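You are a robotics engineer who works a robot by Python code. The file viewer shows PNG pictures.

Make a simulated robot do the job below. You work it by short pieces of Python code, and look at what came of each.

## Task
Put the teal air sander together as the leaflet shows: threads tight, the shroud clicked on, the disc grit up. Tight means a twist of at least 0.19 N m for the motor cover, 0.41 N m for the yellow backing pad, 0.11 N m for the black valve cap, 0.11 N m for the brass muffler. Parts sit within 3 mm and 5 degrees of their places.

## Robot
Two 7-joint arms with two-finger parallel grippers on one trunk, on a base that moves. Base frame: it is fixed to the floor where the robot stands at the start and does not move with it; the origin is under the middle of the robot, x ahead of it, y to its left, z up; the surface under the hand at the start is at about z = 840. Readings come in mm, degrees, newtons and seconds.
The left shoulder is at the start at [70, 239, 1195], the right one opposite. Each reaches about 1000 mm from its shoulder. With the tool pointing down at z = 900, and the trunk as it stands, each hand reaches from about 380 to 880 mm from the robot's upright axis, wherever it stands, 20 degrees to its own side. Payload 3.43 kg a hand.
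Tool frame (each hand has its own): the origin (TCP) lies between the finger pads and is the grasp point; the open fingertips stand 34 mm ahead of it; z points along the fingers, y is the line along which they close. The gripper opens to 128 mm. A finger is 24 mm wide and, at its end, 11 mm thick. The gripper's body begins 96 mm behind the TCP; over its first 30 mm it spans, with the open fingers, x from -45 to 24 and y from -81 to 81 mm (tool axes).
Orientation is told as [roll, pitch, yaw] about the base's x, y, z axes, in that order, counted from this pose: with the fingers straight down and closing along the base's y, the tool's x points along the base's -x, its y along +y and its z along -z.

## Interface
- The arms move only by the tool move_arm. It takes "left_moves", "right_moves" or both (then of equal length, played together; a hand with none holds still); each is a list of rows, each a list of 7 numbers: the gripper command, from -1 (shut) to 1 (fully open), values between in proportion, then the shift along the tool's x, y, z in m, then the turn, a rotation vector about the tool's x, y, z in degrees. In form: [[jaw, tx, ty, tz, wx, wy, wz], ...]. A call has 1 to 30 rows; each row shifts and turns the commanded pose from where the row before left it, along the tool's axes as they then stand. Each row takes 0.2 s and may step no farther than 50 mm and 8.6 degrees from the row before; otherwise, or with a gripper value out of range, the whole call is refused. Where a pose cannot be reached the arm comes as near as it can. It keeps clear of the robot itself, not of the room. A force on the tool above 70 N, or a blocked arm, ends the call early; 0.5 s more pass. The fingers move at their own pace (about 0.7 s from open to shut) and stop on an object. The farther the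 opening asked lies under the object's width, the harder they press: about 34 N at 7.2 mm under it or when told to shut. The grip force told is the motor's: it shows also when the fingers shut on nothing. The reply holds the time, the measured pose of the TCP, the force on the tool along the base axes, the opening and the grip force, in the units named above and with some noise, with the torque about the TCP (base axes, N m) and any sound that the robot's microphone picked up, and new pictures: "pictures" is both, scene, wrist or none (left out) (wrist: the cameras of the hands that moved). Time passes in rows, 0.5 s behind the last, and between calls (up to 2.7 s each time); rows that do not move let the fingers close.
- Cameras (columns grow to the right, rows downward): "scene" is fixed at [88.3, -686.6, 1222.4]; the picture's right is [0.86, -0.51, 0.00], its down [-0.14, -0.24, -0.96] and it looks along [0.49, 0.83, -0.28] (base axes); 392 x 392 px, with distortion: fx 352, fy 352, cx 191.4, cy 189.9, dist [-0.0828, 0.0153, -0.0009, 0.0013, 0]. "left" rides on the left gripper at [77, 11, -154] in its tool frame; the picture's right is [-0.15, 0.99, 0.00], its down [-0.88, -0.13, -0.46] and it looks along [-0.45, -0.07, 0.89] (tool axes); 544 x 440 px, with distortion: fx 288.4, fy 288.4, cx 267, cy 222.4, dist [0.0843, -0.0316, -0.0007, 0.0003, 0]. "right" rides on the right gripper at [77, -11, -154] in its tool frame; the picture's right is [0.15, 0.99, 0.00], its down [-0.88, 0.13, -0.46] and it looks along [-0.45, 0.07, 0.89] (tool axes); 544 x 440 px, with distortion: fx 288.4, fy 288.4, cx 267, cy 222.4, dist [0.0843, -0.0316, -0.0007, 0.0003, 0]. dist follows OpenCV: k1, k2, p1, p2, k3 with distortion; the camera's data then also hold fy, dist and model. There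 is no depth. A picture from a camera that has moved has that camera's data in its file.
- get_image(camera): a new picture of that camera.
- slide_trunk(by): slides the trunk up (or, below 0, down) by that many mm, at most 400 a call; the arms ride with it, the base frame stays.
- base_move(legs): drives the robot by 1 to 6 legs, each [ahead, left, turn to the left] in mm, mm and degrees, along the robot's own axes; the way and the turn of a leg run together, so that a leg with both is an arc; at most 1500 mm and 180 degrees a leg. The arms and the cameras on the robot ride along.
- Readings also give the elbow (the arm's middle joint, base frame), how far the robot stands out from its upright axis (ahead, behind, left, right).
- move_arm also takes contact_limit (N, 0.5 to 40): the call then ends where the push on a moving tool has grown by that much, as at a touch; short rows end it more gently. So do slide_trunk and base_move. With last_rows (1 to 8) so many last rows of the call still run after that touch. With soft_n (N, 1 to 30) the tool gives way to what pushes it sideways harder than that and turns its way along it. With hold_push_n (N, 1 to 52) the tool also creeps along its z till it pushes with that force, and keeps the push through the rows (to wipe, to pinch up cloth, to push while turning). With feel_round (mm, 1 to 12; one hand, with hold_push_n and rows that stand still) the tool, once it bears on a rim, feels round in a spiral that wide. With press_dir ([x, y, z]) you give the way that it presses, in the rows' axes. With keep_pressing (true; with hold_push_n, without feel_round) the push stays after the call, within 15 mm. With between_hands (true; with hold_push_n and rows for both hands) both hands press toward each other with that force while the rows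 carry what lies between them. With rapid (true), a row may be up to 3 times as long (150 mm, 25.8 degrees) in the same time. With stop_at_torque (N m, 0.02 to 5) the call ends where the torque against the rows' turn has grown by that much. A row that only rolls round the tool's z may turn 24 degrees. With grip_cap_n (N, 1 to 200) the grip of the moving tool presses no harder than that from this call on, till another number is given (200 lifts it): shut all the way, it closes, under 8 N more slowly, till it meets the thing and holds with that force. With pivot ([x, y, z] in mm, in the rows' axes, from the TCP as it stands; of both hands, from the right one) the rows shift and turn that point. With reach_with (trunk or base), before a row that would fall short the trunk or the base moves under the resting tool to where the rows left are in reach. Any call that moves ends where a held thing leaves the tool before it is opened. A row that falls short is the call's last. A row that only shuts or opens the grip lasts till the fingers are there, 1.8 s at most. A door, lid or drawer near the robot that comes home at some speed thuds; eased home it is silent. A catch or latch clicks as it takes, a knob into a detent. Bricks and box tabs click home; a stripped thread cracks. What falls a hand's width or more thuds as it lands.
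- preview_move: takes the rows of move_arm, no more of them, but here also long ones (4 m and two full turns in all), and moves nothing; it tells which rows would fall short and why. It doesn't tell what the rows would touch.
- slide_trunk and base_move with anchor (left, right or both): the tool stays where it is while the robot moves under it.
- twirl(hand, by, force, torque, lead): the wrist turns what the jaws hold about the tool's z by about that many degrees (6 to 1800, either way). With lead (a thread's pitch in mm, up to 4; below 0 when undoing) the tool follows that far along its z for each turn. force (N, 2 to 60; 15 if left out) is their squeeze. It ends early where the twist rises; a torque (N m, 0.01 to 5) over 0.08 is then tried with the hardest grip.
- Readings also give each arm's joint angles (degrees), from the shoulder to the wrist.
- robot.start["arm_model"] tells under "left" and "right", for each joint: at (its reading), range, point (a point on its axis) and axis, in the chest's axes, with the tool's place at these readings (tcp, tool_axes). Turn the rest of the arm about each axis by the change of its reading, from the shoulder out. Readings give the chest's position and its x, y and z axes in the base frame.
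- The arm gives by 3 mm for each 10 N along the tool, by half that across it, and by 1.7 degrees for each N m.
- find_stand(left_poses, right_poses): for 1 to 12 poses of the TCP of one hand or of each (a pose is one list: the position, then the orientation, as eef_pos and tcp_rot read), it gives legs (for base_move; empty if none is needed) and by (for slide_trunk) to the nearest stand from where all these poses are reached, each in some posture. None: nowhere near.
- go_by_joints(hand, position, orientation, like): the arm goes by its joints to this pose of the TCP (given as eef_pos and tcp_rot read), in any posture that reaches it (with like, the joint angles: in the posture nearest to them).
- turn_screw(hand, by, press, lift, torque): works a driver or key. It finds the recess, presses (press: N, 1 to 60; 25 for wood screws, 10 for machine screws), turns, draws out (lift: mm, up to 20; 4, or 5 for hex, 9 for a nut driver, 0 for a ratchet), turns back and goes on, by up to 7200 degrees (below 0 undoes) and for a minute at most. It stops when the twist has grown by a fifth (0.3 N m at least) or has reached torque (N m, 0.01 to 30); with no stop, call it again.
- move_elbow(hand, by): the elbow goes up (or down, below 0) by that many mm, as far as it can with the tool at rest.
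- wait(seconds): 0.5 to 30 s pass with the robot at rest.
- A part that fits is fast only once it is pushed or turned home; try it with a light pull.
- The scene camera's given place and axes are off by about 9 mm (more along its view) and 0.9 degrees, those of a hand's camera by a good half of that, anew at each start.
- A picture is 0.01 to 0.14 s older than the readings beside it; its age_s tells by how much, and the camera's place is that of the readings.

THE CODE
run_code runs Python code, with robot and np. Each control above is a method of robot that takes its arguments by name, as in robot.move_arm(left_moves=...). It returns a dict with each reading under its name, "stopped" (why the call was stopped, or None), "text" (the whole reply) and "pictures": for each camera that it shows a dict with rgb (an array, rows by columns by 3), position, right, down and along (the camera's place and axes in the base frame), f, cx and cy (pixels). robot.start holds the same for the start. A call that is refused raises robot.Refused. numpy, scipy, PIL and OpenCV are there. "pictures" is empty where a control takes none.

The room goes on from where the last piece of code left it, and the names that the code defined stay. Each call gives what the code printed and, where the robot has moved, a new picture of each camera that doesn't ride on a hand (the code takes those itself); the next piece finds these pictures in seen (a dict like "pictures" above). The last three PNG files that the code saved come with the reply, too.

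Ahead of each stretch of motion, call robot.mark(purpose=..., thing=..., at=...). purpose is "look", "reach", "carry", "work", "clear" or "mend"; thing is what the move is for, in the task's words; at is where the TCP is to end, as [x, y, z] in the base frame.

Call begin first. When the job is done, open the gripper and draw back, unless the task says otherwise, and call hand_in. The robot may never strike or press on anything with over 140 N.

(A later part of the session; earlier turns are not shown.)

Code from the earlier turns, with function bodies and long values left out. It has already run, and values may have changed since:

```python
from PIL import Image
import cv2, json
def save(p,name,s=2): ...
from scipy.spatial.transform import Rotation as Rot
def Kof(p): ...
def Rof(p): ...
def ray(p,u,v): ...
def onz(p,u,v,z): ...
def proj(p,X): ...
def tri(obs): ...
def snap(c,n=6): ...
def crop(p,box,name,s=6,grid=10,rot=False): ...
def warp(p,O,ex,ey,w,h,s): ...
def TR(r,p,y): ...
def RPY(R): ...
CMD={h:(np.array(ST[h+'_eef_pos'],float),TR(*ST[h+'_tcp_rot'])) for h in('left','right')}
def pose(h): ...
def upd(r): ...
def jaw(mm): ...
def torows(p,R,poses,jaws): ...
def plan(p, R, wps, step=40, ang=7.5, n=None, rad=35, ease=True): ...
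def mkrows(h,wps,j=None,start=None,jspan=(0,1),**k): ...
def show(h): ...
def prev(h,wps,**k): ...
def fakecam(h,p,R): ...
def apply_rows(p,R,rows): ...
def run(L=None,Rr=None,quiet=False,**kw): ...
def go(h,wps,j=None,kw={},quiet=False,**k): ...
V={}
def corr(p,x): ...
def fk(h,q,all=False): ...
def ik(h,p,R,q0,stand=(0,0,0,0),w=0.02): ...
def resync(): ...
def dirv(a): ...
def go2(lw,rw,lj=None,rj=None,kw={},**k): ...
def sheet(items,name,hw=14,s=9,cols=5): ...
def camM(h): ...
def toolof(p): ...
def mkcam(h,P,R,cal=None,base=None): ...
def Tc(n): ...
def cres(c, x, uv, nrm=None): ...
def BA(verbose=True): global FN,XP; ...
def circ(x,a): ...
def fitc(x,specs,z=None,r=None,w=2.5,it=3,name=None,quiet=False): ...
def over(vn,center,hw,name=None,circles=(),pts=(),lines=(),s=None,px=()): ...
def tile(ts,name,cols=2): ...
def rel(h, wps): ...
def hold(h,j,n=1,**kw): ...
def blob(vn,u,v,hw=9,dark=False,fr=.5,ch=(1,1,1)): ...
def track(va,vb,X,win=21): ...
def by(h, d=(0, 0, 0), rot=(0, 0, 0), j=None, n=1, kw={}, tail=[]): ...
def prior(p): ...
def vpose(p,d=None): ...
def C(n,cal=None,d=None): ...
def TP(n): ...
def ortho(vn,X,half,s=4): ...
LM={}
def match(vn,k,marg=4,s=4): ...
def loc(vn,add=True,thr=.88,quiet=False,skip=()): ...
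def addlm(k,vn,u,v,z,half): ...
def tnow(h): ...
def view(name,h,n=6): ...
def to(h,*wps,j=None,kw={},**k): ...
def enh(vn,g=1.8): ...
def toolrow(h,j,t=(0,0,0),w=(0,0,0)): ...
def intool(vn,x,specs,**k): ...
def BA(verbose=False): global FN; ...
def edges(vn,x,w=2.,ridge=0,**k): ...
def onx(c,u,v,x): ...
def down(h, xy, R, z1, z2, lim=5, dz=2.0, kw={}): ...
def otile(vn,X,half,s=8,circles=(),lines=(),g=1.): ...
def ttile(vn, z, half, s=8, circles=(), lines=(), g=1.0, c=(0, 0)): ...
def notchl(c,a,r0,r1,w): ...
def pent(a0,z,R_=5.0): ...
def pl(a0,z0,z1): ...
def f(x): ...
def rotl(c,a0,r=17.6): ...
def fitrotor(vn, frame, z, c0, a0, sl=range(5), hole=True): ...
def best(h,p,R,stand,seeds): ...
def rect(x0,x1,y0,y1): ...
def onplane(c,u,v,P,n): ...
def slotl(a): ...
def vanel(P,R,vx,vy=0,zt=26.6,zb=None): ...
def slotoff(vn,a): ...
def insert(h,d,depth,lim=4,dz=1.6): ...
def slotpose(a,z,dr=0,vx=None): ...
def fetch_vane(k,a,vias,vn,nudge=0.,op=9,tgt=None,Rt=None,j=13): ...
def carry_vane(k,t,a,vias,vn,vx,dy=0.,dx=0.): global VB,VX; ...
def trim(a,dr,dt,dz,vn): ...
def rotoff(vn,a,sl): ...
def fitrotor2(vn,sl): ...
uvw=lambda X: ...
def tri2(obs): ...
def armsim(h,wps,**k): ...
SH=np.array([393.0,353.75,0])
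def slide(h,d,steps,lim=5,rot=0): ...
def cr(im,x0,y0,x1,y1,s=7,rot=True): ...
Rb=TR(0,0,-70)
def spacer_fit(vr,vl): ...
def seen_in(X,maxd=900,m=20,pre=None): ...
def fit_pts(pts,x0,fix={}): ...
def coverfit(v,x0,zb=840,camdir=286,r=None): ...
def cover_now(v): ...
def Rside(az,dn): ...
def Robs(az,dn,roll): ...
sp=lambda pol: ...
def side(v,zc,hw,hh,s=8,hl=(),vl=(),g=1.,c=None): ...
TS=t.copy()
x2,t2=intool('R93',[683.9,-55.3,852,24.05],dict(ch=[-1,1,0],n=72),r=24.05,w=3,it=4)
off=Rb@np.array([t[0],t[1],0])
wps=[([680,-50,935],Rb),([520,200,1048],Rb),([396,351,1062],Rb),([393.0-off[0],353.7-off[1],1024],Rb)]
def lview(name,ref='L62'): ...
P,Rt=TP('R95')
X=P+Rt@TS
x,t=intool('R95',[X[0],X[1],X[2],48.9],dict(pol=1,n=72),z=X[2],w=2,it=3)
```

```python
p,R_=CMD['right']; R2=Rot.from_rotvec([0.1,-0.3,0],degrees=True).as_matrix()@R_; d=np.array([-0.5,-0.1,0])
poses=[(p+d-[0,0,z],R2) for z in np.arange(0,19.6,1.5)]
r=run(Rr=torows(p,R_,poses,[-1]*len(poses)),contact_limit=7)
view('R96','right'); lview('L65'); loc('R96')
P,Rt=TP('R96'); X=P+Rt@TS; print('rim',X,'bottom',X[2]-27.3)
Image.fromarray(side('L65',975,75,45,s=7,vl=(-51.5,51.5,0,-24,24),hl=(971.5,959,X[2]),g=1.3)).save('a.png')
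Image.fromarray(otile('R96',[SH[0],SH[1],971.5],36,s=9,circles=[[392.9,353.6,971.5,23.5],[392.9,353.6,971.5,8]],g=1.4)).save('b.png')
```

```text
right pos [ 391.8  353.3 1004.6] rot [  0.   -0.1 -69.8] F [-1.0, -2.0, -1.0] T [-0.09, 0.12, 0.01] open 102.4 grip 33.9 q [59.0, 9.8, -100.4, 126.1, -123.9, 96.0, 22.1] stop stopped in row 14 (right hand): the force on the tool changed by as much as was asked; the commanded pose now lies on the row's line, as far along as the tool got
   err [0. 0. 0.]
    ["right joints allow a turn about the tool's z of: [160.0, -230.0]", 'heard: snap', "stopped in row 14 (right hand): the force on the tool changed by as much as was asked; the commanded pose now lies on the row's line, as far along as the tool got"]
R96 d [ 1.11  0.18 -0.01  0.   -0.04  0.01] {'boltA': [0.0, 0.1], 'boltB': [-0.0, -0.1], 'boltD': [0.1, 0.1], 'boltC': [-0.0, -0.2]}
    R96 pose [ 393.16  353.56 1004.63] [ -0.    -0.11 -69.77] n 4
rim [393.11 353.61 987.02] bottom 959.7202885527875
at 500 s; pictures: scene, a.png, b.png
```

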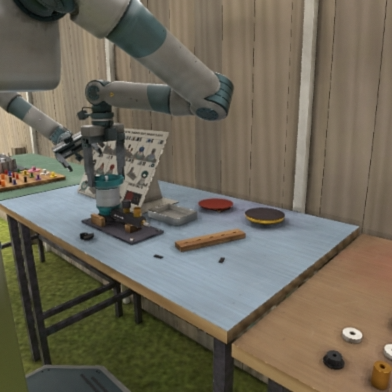

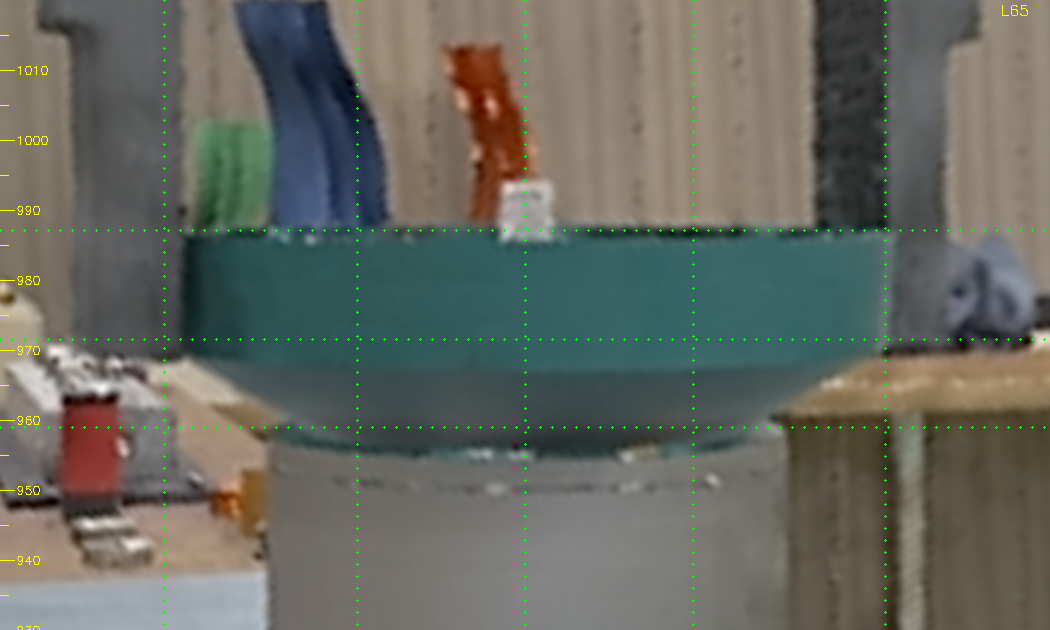

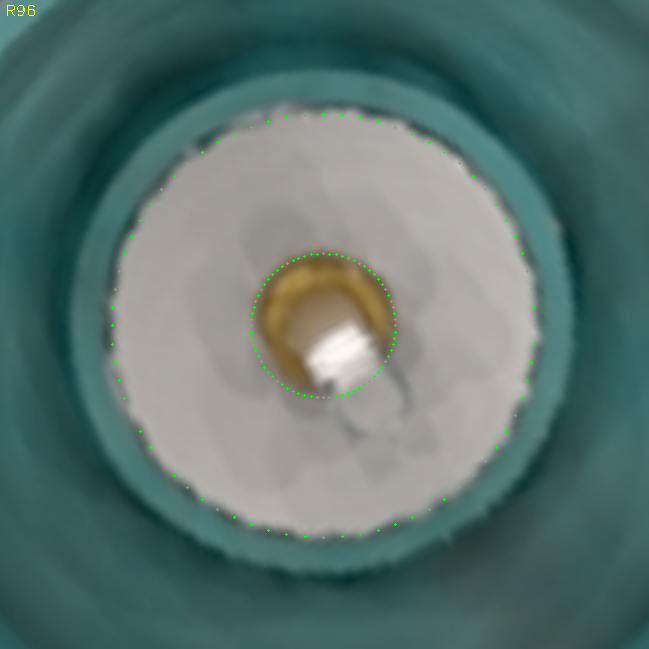

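```python
robot.mark(purpose='work',thing='shroud',at=[393,353.6,1005])
p,R_=CMD['right']; poses=[(p+[0,0,z],R_) for z in (0.8,1.6,2.4,3.2,4.0)]
r=run(Rr=torows(p,R_,poses,[-1]*len(poses)),contact_limit=4)
view('R97','right'); lview('L66'); loc('R97',quiet=True)
P,Rt=TP('R97'); X=P+Rt@TS; print('rim',X)
tile([side(v,975,60,25,s=7,hl=(987,959),g=1.3) for v in('L65','L66')],'a.png',2)
```

```text
right pos [ 391.8  353.3 1004.6] rot [ -0.1   0.  -69.7] F [0.5, -2.3, -1.6] T [-0.1, 0.13, -0.03] open 102.4 grip 33.5 q [58.9, 9.8, -100.4, 126.1, -123.9, 96.0, 22.1] stop stopped in row 4 (right hand): the force on the tool changed by as much as was asked; the commanded pose now lies on the row's line, as far along as the tool got
   err [0. 0. 0.]
    ["right joints allow a turn about the tool's z of: [160.0, -230.0]", "stopped in row 4 (right hand): the force on the tool changed by as much as was asked; the commanded pose now lies on the row's line, as far along as the tool got"]
rim [393.16 353.53 987.05]
at 501 s; pictures: scene, a.png
```

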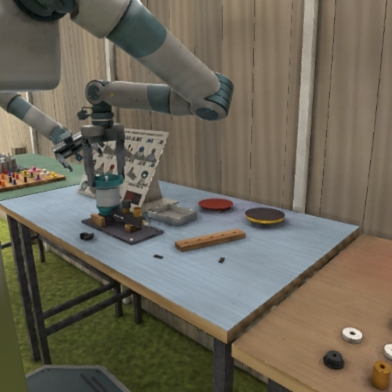

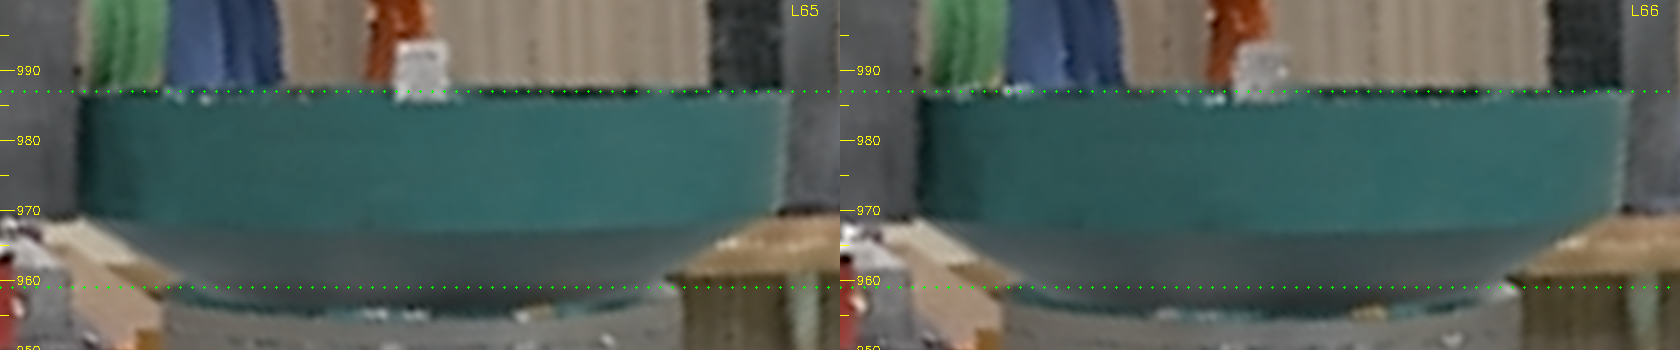

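```python
CW=XP['cw']; print(CW)
lst=seen_in(CW,maxd=330); print([(a,c) for a,b,c in lst])
ts=[otile(v,CW,34,s=7,g=1.8) for v in('L60','L57','R81','R73','R83','L61')]
tile(ts,'a.png',3)
Image.fromarray(side('L62',850,35,18,s=12,c=CW,g=1.8)).save('b.png')
```

```text
[290.92 275.25 850.83]
[('R7', 297), ('R8', 289), ('R9', 285), ('R10', 284), ('R11', 314), ('R14', 295), ('R15', 283), ('R19', 301), ('R20', 282), ('R21', 316), ('R26', 307), ('R27', 299), ('R28', 273), ('R51', 252), ('R52', 253), ('R53', 239), ('R55', 280), ('R56', 279), ('R57', 265), ('R63', 324), ('R64', 322), ('R65', 321), ('R66', 313), ('R73', 286), ('R74', 280), ('R83', 298), ('R84', 298), ('R90', 306), ('L60', 249), ('R95', 328), ('R96', 313), ('R97', 314)]
at 501 s; pictures: a.png, b.png
```

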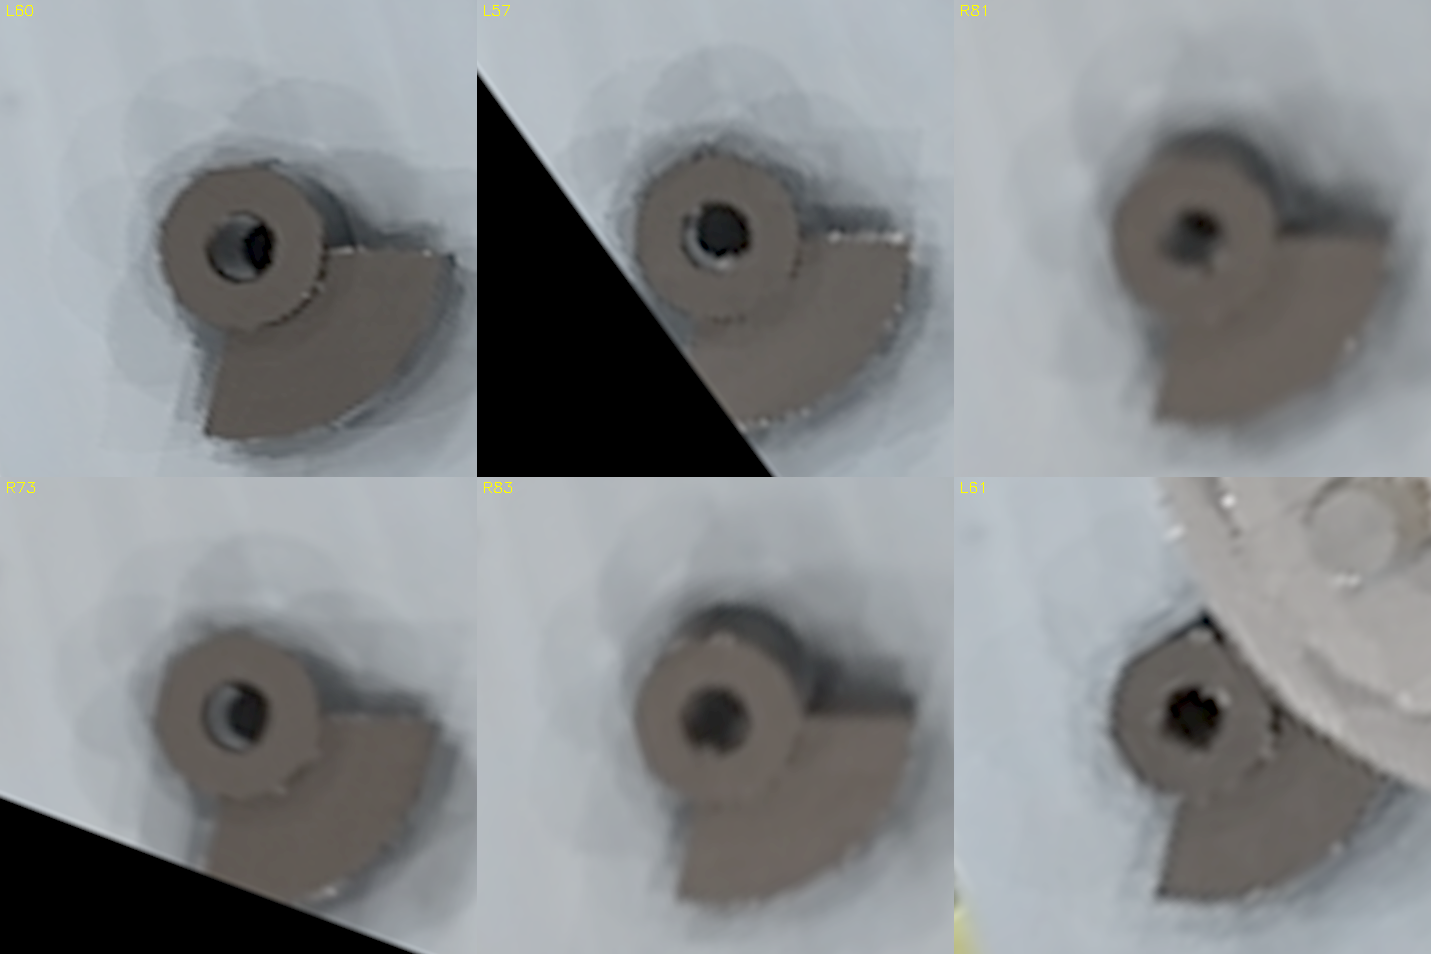

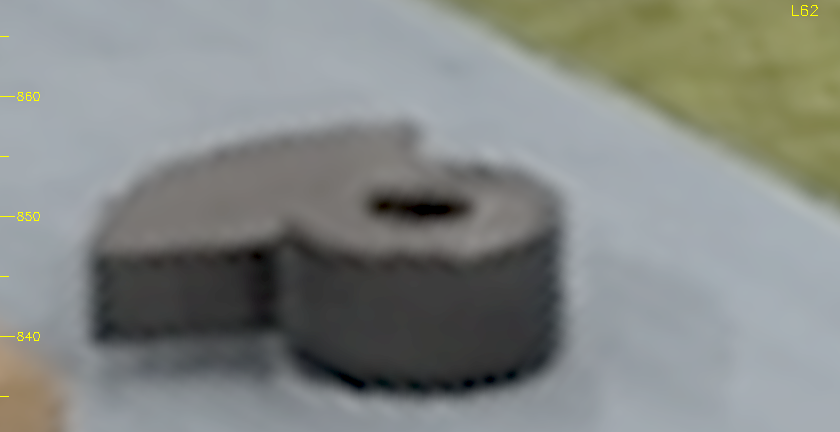

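```python
Rc=TR(0,0,-51.5); G=np.array([CW[0],CW[1],0])+5*dirv(128.5)
wps=[([393,353.6,1045],Rb),([330,300,1035],TR(0,0,-58)),([G[0],G[1],960],Rc),([G[0],G[1],877],Rc)]
prev('right',wps,rad=15); armsim('right',wps,rad=15)
print(robot.find_stand(right_poses=[[G[0],G[1],877,0,0,-51.5],[G[0],G[1],950,0,0,-51.5],[393,353.7,1045,0,0,-73.6]]))
print(robot.find_stand(right_poses=[[G[0],G[1],877,0,0,-51.5],[393,353.7,1060,0,0,-73.6],[810,102,890,0,0,-70],[757,309,885,0,0,-70]]))
```

```text
9 rows
every row is in reach
[ 392.  353. 1025.] [  60.    8.  -99.  127. -122.   98.   24.] 0.0 [ 605.   92. 1233.] forearm axis to leaflet 282 hand to leaflet 167 max u 559
[ 380.  343. 1043.] [  61.    8.  -99.  131. -120.  100.   25.] 0.0 [ 608.   96. 1239.] forearm axis to leaflet 296 hand to leaflet 188 max u 546
[ 352.  319. 1039.] [  59.    8. -102.  136. -122.  101.   25.] 0.0 [ 602.   96. 1230.] forearm axis to leaflet 310 hand to leaflet 213 max u 515
[ 327.  299. 1028.] [  57.    7. -106.  139. -126.  102.   25.] 0.0 [ 593.   96. 1215.] forearm axis to leaflet 320 hand to leaflet 233 max u 487
[309. 290. 998.] [  55.    7. -111.  138. -132.  100.   23.] 0.0 [ 580.   91. 1196.] forearm axis to leaflet 323 hand to leaflet 234 max u 468
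[292. 281. 966.] [  52.    7. -116.  136. -137.   98.   21.] 0.0 [ 568.   87. 1180.] forearm axis to leaflet 326 hand to leaflet 233 max u 450
[288. 279. 931.] [  50.    8. -119.  131. -141.   94.   18.] 0.0 [ 559.   77. 1167.] forearm axis to leaflet 325 hand to leaflet 219 max u 446
[288. 279. 894.] [  48.    9. -122.  126. -144.   90.   16.] 0.0 [ 550.   67. 1156.] forearm axis to leaflet 320 hand to leaflet 202 max u 446
[288. 279. 877.] [  48.    9. -123.  124. -145.   88.   15.] 0.0 [ 546.   65. 1152.] forearm axis to leaflet 316 hand to leaflet 193 max u 446
{'stopped': None, 'text': 'legs: []\nby: 0.0', 'legs': [], 'by': 0.0, 'pictures': {}}
{'stopped': None, 'text': 'legs: [[75.0, 0.0, 0.0]]\nby: 0.0', 'legs': [[75.0, 0.0, 0.0]], 'by': 0.0, 'pictures': {}}
at 501 s; pictures: scene
```

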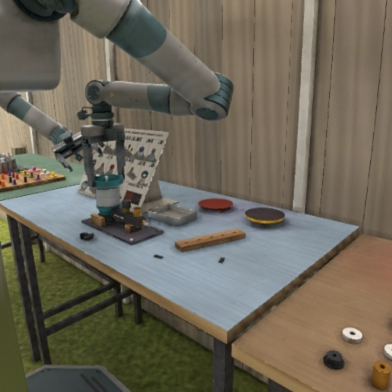

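```python
Rc=TR(0,0,-141.5); G=np.array([CW[0],CW[1],0])+8.15*dirv(-51.5); print(G)
wps=[([393,353.6,1050],Rb),([315,285,1045],TR(0,0,-115)),([G[0],G[1],990],Rc),([G[0],G[1],898],Rc)]
def clear_sander(h,wps,op=(116,50),**k):
    ps,fr=plan(*CMD[h],wps,**k)
    for (p,R_),f in zip(ps,fr):
        o=op[0]+(op[1]-op[0])*np.clip((f-.3)/.5,0,1)
        pts=[[x,y,z] for x in(-45,-10,24) for y in np.linspace(-81,81,9) for z in(-96,-110)]+[[x,y,-135] for x in(50,80,110) for y in(-40,-11,20)]
        fin=[[x,s*(o/2+t),z] for x in(-12,12) for s in(-1,1) for t in(0,14) for z in(34,10,-30,-60)]
        out=[]
        for Q in(pts,fin):
            Q=p+np.array(Q)@R_.T; r=np.linalg.norm(Q[:,:2]-SH[:2],axis=1)
            d1=np.hypot(np.maximum(r-52,0),np.maximum(Q[:,2]-987,0)); d2=np.hypot(np.maximum(r-4,0),np.maximum(Q[:,2]-994.5,0)); out.append(round(min(d1.min(),d2.min())))
        print(p.round(),round(RPY(R_)[2]),'body',out[0],'fingers',out[1])
clear_sander('right',wps,rad=15); prev('right',wps+[([G[0],G[1],876],Rc)],rad=15)
```

```text
[295.99 268.88   0.  ]
[ 392.  353. 1027.] -70 body 128 fingers 9
[ 388.  349. 1050.] -73 body 152 fingers 29
[ 375.  337. 1049.] -81 body 150 fingers 28
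[ 362.  326. 1048.] -88 body 150 fingers 27
[ 349.  315. 1047.] -96 body 149 fingers 26
[ 336.  303. 1046.] -103 body 152 fingers 25
[ 323.  292. 1046.] -110 body 155 fingers 31
[ 313.  283. 1039.] -118 body 150 fingers 40
[ 307.  279. 1023.] -125 body 137 fingers 47
[ 302.  274. 1008.] -133 body 125 fingers 58
[297. 270. 991.] -140 body 113 fingers 66
[296. 269. 956.] -142 body 84 fingers 66
[296. 269. 916.] -142 body 59 fingers 66
[296. 269. 898.] -142 body 41 fingers 66
15 rows
every row is in reach
at 501 s; pictures: scene
```

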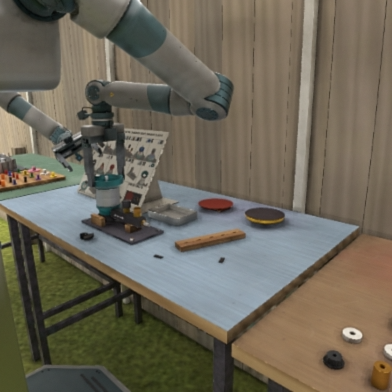

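```python
robot.mark(purpose='clear',thing='shroud',at=[393,353.6,1050])
hold('right',jaw(116))
robot.mark(purpose='reach',thing='counterweight',at=[G[0],G[1],876.3])
to('right',*wps,j=jaw(54),rad=15,jspan=(.3,.8),kw=dict())
view('R98','right'); lview('L67'); loc('R98',skip=('cw',))
Image.fromarray(cv2.resize(V['R98']['rgb'],None,fx=2,fy=2,interpolation=cv2.INTER_CUBIC)).save('a.png')
Image.fromarray(side('L67',960,150,130,s=3,c=[345,315,0],g=1.3)).save('b.png')
Image.fromarray(otile('R98',CW,36,s=9,g=1.8,circles=[[*CW,11.7],[*CW,4.7]])).save('c.png')
```

```text
right pos [ 391.7  353.6 1004.8] rot [  0.1   0.2 -69.7] F [-0.1, -0.1, 0.3] T [-0.02, 0.0, -0.01] open 116.5 grip 0.0 q [58.9, 9.8, -100.5, 126.3, -124.4, 96.0, 22.3] stop None
   err [-0.1  0.3  0.2]
    ["right joints allow a turn about the tool's z of: [160.0, -230.0]"]
    ["right joints allow a turn about the tool's z of: [110.0, -300.0]"]
right pos [297.7 269.6 896.5] rot [   0.2    0.  -141.8] F [-0.1, -0.7, 0.6] T [-0.02, 0.0, 0.01] open 53.8 grip 0.1 q [49.7, 11.9, -121.4, 128.4, -144.7, 89.8, 105.2] stop None
   miss [ 1.54  0.78 -1.39]
R98 d [ 0.37 -0.    0.1  -0.   -0.01  0.01] {'boltB': [0.0, -0.0]}
    R98 pose [297.91 269.66 896.71] [   0.18    0.02 -141.78] n 1
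at 505 s; pictures: scene, a.png, b.png, c.png
```

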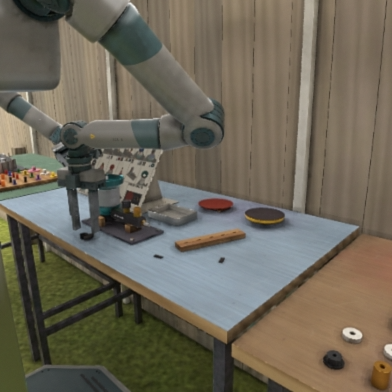

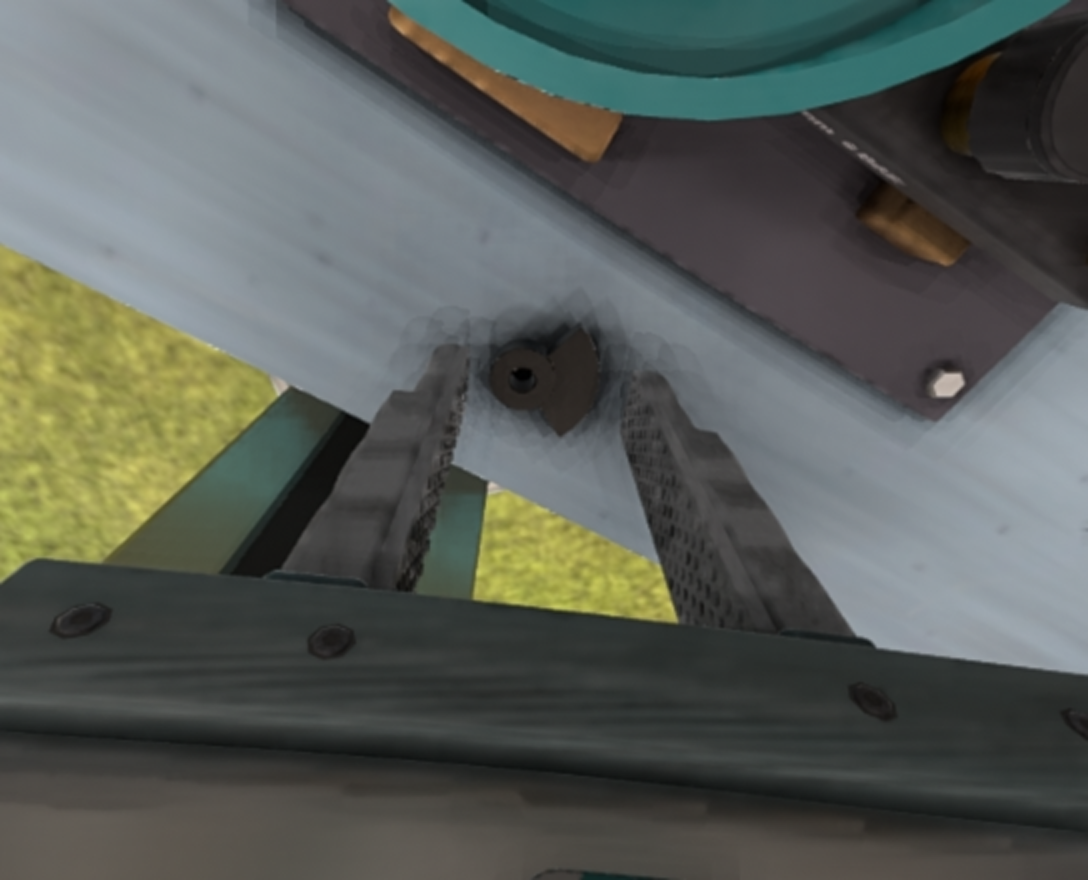

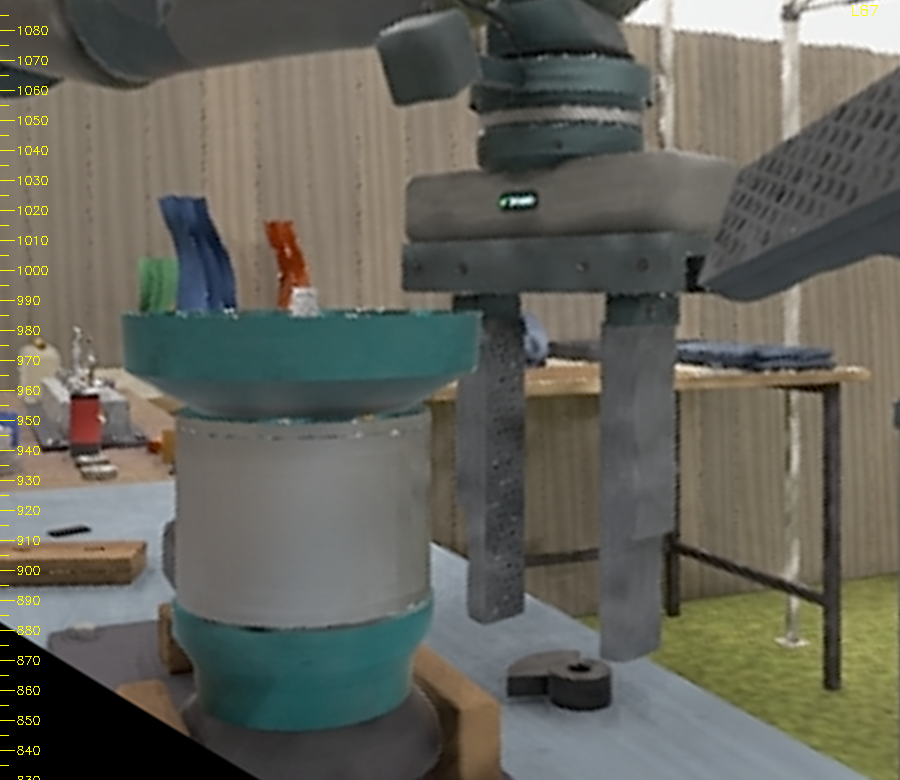

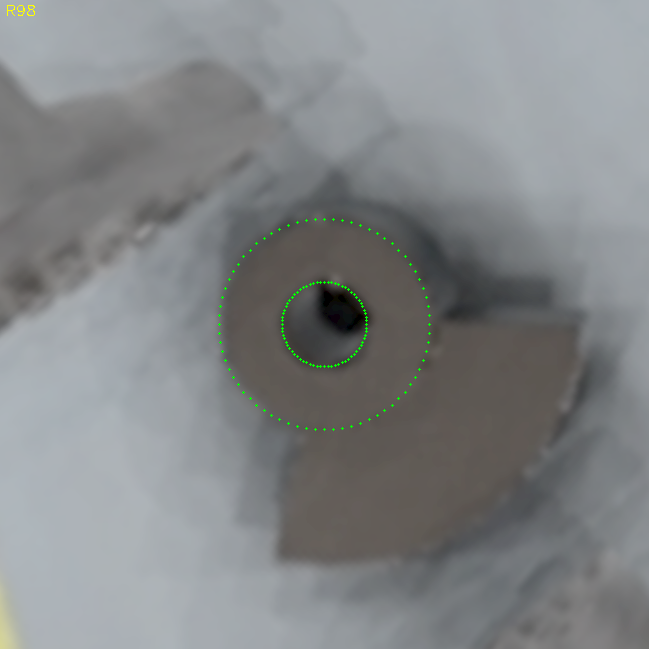

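```python
hh=fitc([291.2,275.3,850.8,4.7],{'R98':dict(pol=1)},z=850.8,w=1.5)
ho=fitc([291.2,275.3,850.8,11.7],{'R98':dict(ch=[-1,0,1],arc=[(10,250)])},z=850.8,w=1.5)
LM.pop('cw',None)
G=np.array([*(hh[:2]+ho[:2])/2,0])+8.15*dirv(-51); Rc=TR(0,0,-141)
to('right',([G[0],G[1],876.6],Rc),j=jaw(49),step=10,kw=dict(contact_limit=7))
view('R99','right'); loc('R99'); lview('L68')
x,t=intool('R99',[*ho[:2],850.8,11.7],dict(ch=[-1,0,1],arc=[(10,250)]),z=850.8,w=2); print(x,t)
x,t=intool('R99',[*ho[:2],850.8,4.7],dict(pol=1),z=850.8,w=1.5); print(x,t)
t1=ttile('R99',t[2],34,s=9,circles=[[t[0],t[1],4.7],[t[0],t[1],11.7]],lines=[[[-40,0],[40,0]],[[0,-40],[0,40]]],g=1.8)
t2=side('L68',855,40,25,s=10,c=[G[0],G[1],0],g=1.5)
tile([t1,t2],'a.png',2)
```

```text
[291.   275.03 850.8    5.07] rms {'R98': (45, 0.2)}
 [291.23 275.27 850.8   11.83] rms {'R98': (33, 0.12)}
    ["right joints allow a turn about the tool's z of: [110.0, -300.0]"]
right pos [295.7 267.8 877.1] rot [   0.2    0.  -141.1] F [0.2, -0.5, -0.1] T [-0.01, 0.02, -0.01] open 49.8 grip 0.1 q [49.0, 11.8, -122.9, 125.6, -146.0, 87.3, 104.1] stop None
   miss [-0.44 -0.74  0.61]
R99 d [ 0.67  0.33 -0.1   0.   -0.    0.02] {'boltB': [0.0, -0.0]}
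    R99 pose [296.47 268.41 877.1 ] [   0.25    0.   -141.16] n 1
[291.28 274.95 850.8   11.87] [ 0.05 -8.47 26.27]
[291.4  274.65 850.8    5.04] [-0.04 -8.16 26.27]
at 507 s; pictures: scene, a.png
```

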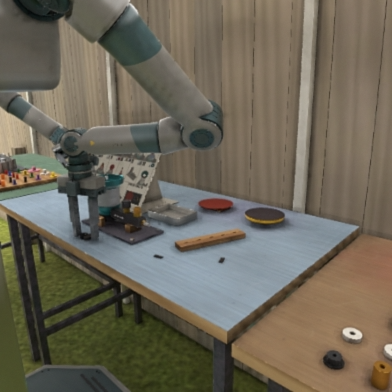

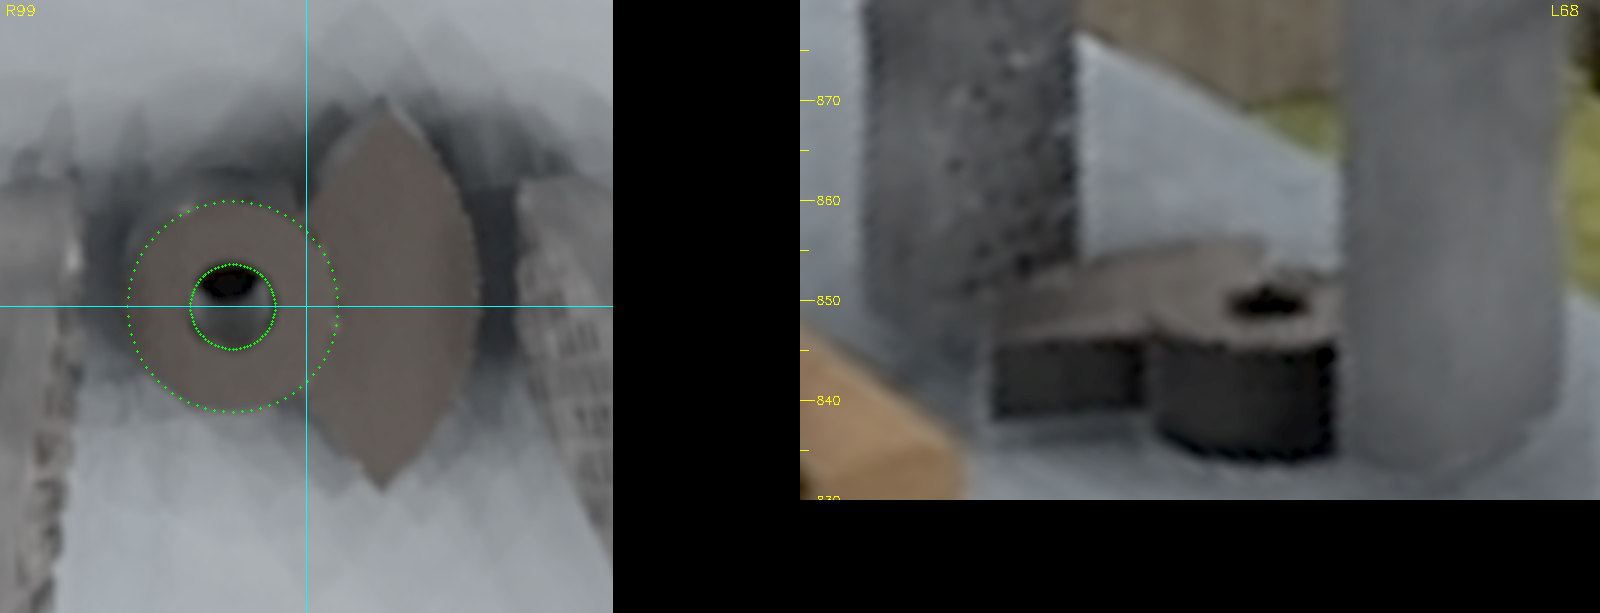

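```python
hold('right',-1,grip_cap_n=25)
view('R100','right'); loc('R100',quiet=True)
x,t=intool('R100',[*ho[:2],850.8,4.9],dict(pol=1),z=850.8,w=1.5); print(x,t)
x,t2=intool('R100',[*ho[:2],850.8,11.8],dict(ch=[-1,0,1],arc=[(-10,60),(200,260)]),z=850.8,r=11.85,w=2); print(x,t2)
TS=t.copy(); TS[:2]=(t[:2]+t2[:2])/2
Rp=TR(0,0,-163.6); off=Rp@np.array([TS[0],TS[1],0]); print(off)
wps=[([G[0],G[1],1000],Rc),([312,283,1050],TR(0,0,-147)),([388-off[0],350-off[1],1054],Rp),([SH[0]-off[0],SH[1]-off[1],1039],Rp)]
clear_sander('right',wps,op=(40,40),rad=25); prev('right',wps,rad=25)
Image.fromarray(ttile('R100',t[2],34,s=9,circles=[[TS[0],TS[1],4.9],[TS[0],TS[1],11.85]],lines=[[[-40,0],[40,0]],[[0,-40],[0,40]]],g=1.8)).save('a.png')
```

```text
right pos [296.2 268.6 876.7] rot [  -0.3    0.  -141.2] F [0.1, -0.4, -0.4] T [-0.04, 0.01, 0.0] open 39.0 grip 23.1 q [49.0, 12.2, -122.9, 125.7, -146.3, 86.7, 103.9] stop None
   err [ 1.59  1.43 -0.76]
    ["right joints allow a turn about the tool's z of: [110.0, -300.0]"]
[291.27 274.46 850.8    5.14] [-0.62 -7.91 26.55]
[291.39 274.83 850.8   11.85] [-0.29 -8.13 26.55]
[-2.7   7.57  0.  ]
[295. 267. 898.] -141 body 41 fingers 67
[295. 268. 934.] -141 body 69 fingers 67
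[296. 268. 970.] -141 body 96 fingers 66
[ 299.  271. 1006.] -142 body 125 fingers 61
[ 310.  281. 1038.] -146 body 151 fingers 49
[ 332.  298. 1051.] -151 body 160 fingers 34
[ 361.  320. 1053.] -157 body 155 fingers 32
[ 390.  342. 1052.] -164 body 154 fingers 25
[ 396.  346. 1039.] -164 body 141 fingers 16
9 rows
every row is in reach
at 508 s; pictures: scene, a.png
```

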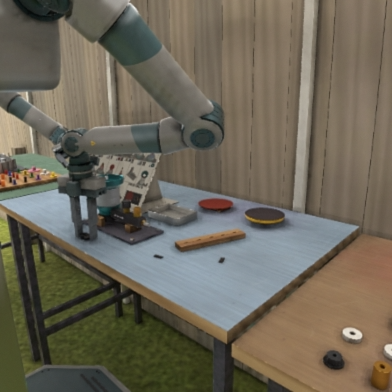

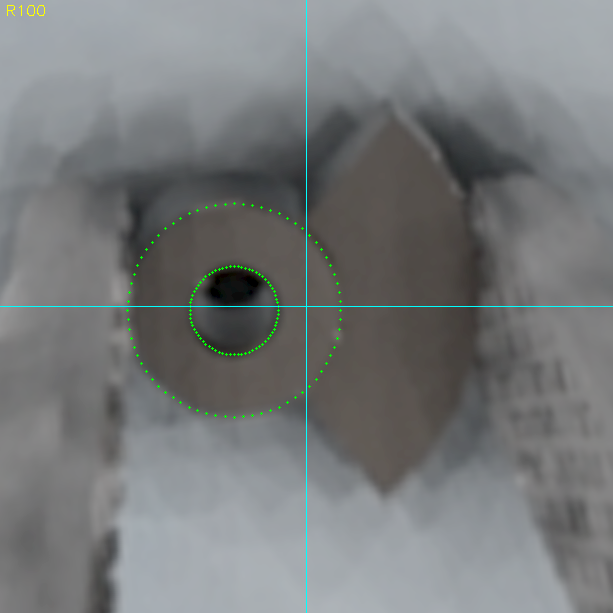

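```python
robot.mark(purpose='carry',thing='counterweight',at=[SH[0]-off[0],SH[1]-off[1],1008.5])
to('right',*wps,rad=25,step=35)
view('R101','right'); lview('L69'); loc('R101')
P,Rt=TP('R101'); X=P+Rt@TS; print('from grip',X)
x,t=intool('R101',[*X,4.9],dict(),z=X[2],r=5.0,w=1.5); print(x,t)
x,t=intool('R101',[*X,11.85],dict(arc=[(-30,40),(170,230)]),z=X[2],r=11.85,w=1.5); print(x,t)
t1=ttile('R101',TS[2],34,s=9,circles=[[TS[0],TS[1],4.9],[TS[0],TS[1],11.85]],lines=[[[-40,0],[40,0]],[[0,-40],[0,40]]],g=1.8)
t2=side('L69',1000,40,30,s=10,g=1.5,vl=(0,),hl=(X[2],X[2]-10.8))
tile([t1,t2],'a.png',2)
Image.fromarray(cv2.resize(V['R101']['rgb'],None,fx=2,fy=2,interpolation=cv2.INTER_CUBIC)).save('b.png')
```

```text
["right joints allow a turn about the tool's z of: [60.0, -330.0]"]
right pos [ 394.5  344.9 1039.9] rot [   0.1    0.2 -163.2] F [0.1, 0.5, -0.8] T [-0.01, -0.01, 0.01] open 39.0 grip 23.0 q [66.8, 9.2, -102.9, 130.2, -118.3, 93.0, 121.1] stop None
   miss [-0.81 -0.71  0.95]
R101 d [ 0.68 -0.64 -0.16 -0.05 -0.   -0.02] {'boltA': [-0.5, -0.0], 'boltB': [0.4, 0.0], 'boltC': [0.1, -0.1], 'dv2': [0.0, 0.1]}
    R101 pose [ 395.58  344.83 1039.79] [   0.17    0.17 -163.23] n 4
from grip [ 392.92  352.32 1013.21]
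[ 392.46  352.28 1013.21    5.  ] [-0.91 -8.11 26.55]
[ 393.16  351.62 1013.21   11.85] [-0.44 -7.28 26.55]
at 511 s; pictures: scene, a.png, b.png
```

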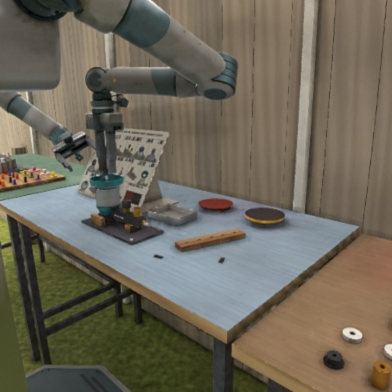

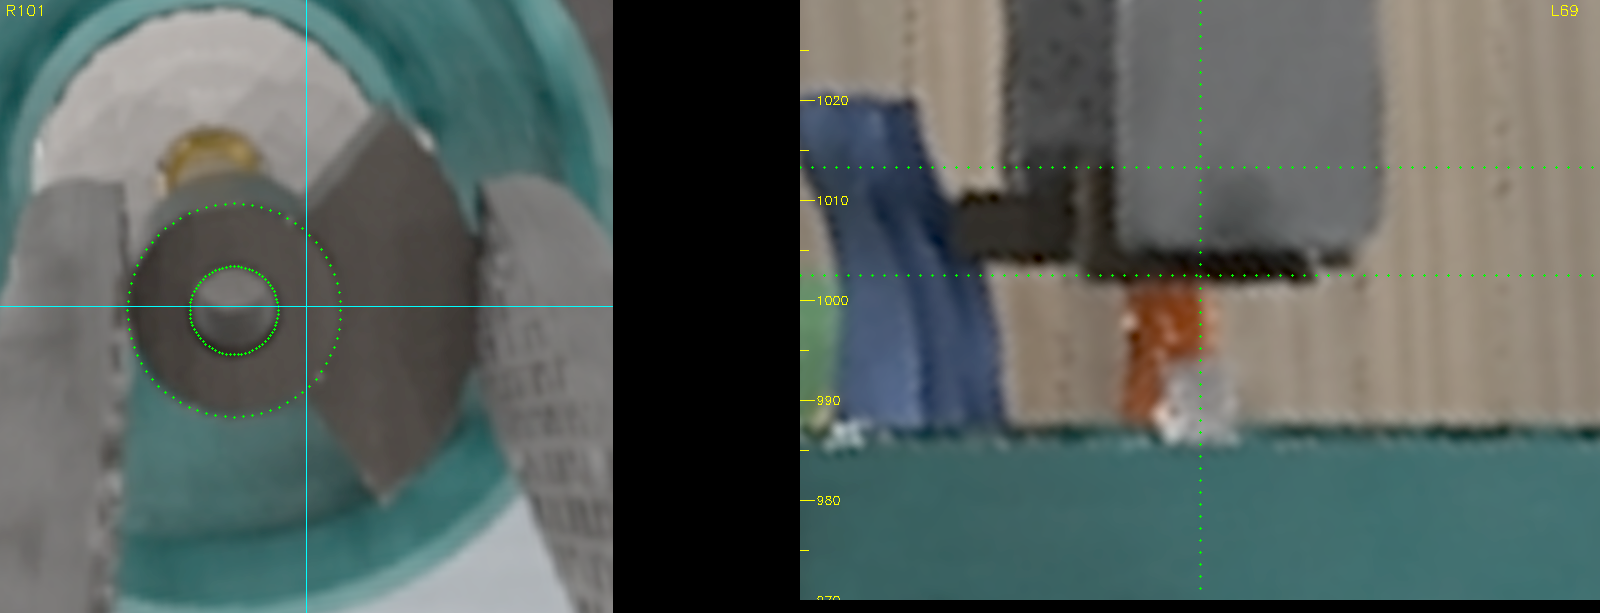

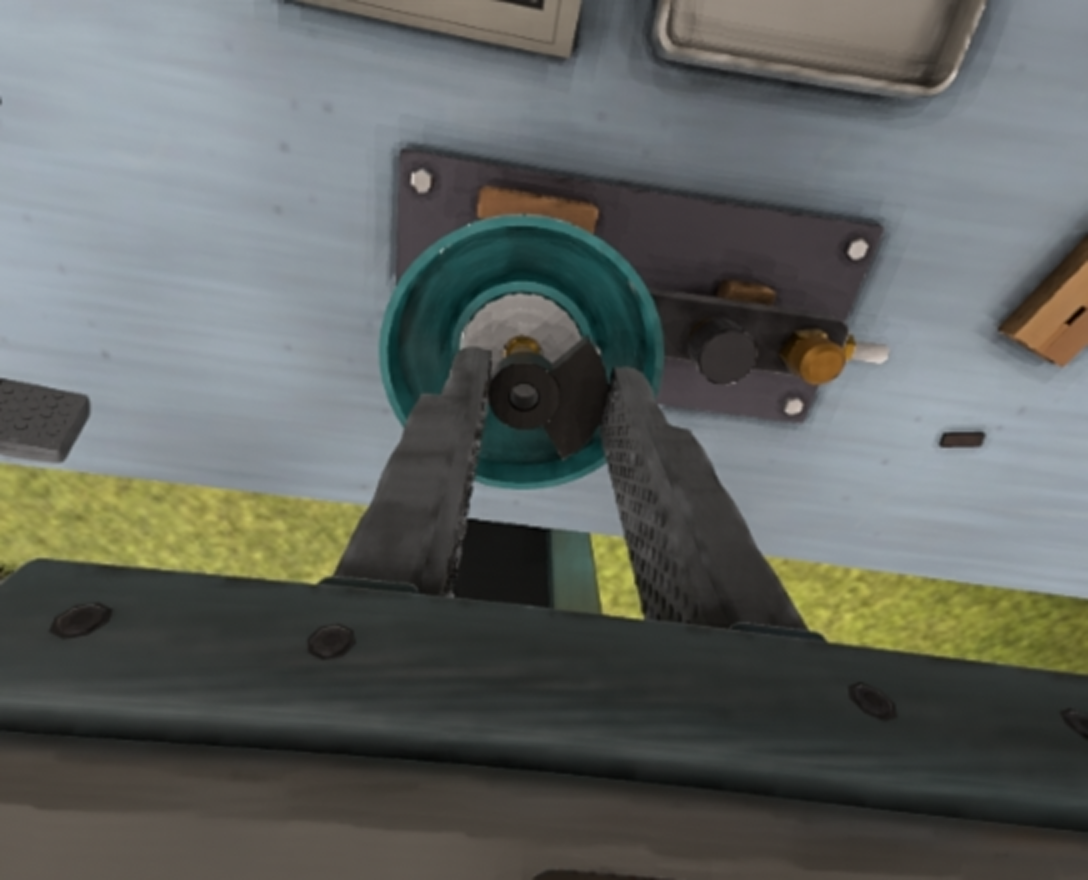

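```python
by('right',[0.1,1.45,-5],rot=(0,0,-0.3),kw=dict(contact_limit=5))
view('R102','right'); lview('L70'); loc('R102')
P,Rt=TP('R102'); X=P+Rt@TS; print('from grip',X)
t1=otile('R102',[SH[0],SH[1],994],30,s=10,circles=[[SH[0],SH[1],994,3.1]],g=1.8)
t2=side('L70',1000,40,30,s=10,g=1.5,vl=(0,),hl=(X[2],X[2]-10.8))
tile([t1,t2],'a.png',2)
```

```text
right pos [ 396.   346.7 1034.7] rot [   0.2    0.  -163.7] F [0.2, -0.6, -1.1] T [-0.02, 0.01, -0.03] open 39.0 grip 23.3 q [66.3, 9.0, -103.1, 129.5, -118.8, 92.8, 121.2] stop None
   err [2.4  0.49 0.55]
    ["right joints allow a turn about the tool's z of: [60.0, -330.0]"]
R102 d [ 0.07 -0.    0.11 -0.02  0.02  0.02] {'boltA': [-0.3, -0.2], 'boltB': [0.3, 0.0], 'boltC': [0.0, 0.0], 'dv2': [0.0, 0.2]}
    R102 pose [ 395.66  346.66 1034.72] [   0.25    0.04 -163.7 ] n 4
from grip [ 393.02  354.13 1008.14]
at 511 s; pictures: scene, a.png
```

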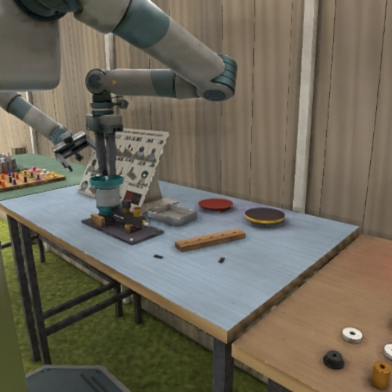

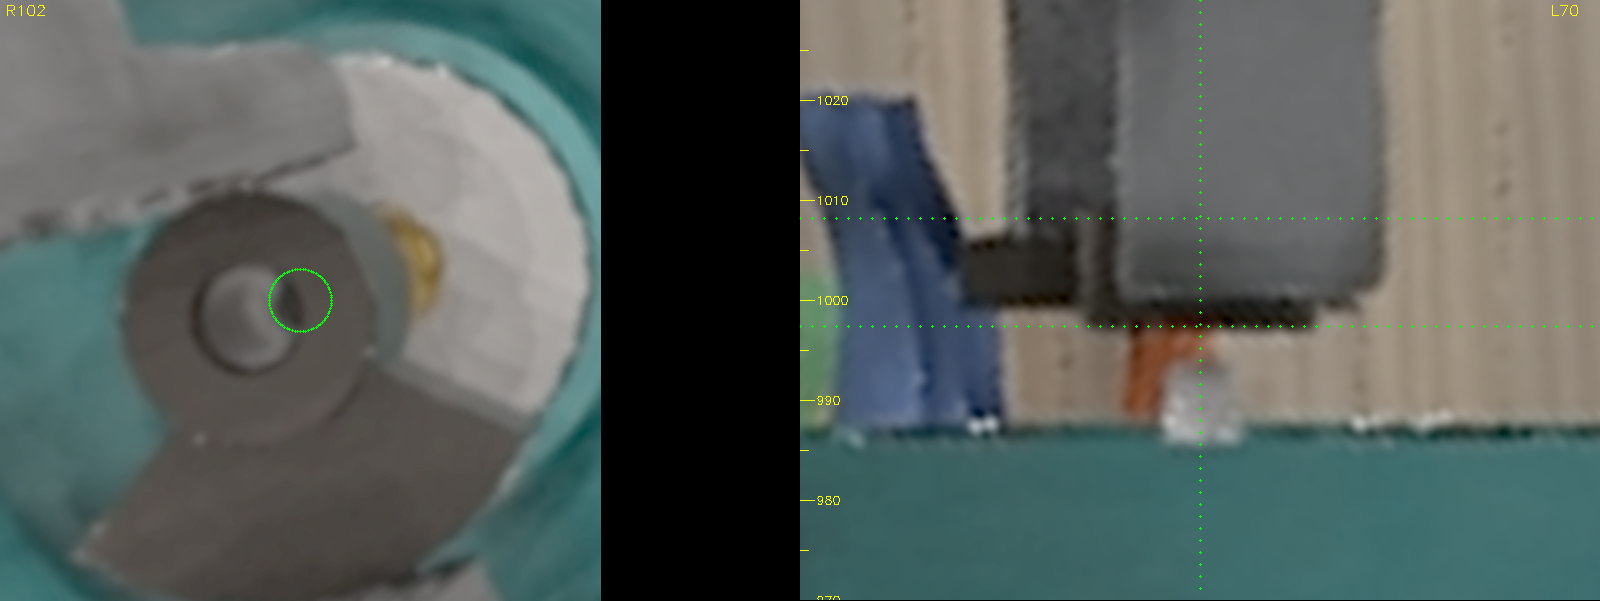

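```python
slide('right',[0,-0.3,0],[1.6]*5+[3.2]*4+[1.4]*6,lim=5)
view('R103','right'); lview('L71'); loc('R103')
P,Rt=TP('R103'); X=P+Rt@TS; print('hub top',X,'bottom',X[2]-10.9)
t1=otile('R103',[SH[0],SH[1],X[2]],56,s=6,circles=[[SH[0],SH[1],X[2],11.85]],g=1.6)
t2=side('L71',990,40,30,s=10,g=1.5,vl=(0,),hl=(X[2],))
tile([t1,t2],'a.png',2)
```

```text
right pos [ 394.1  345.5 1010.3] rot [   0.2    0.  -163.7] F [0.4, -0.5, -0.7] T [0.02, 0.01, -0.03] open 39.0 grip 23.1 q [64.9, 9.4, -105.5, 127.5, -121.6, 90.8, 120.1] stop stopped in row 15 (right hand): the force on the tool changed by as much as was asked; the commanded pose now lies on the row's line, as far along as the tool got
   err [0. 0. 0.]
    ["right joints allow a turn about the tool's z of: [70.0, -330.0]", "stopped in row 15 (right hand): the force on the tool changed by as much as was asked; the commanded pose now lies on the row's line, as far along as the tool got"]
R103 d [ 1.09  0.54  0.34 -0.02 -0.01  0.03] {'boltA': [-0.2, -0.3], 'boltB': [0.2, 0.2], 'boltC': [-0.0, -0.1], 'dv2': [0.0, 0.1]}
    R103 pose [ 395.38  346.3  1010.62] [   0.21    0.03 -163.69] n 4
hub top [392.74 353.79 984.04] bottom 973.144725401748
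at 515 s; pictures: scene, a.png
```

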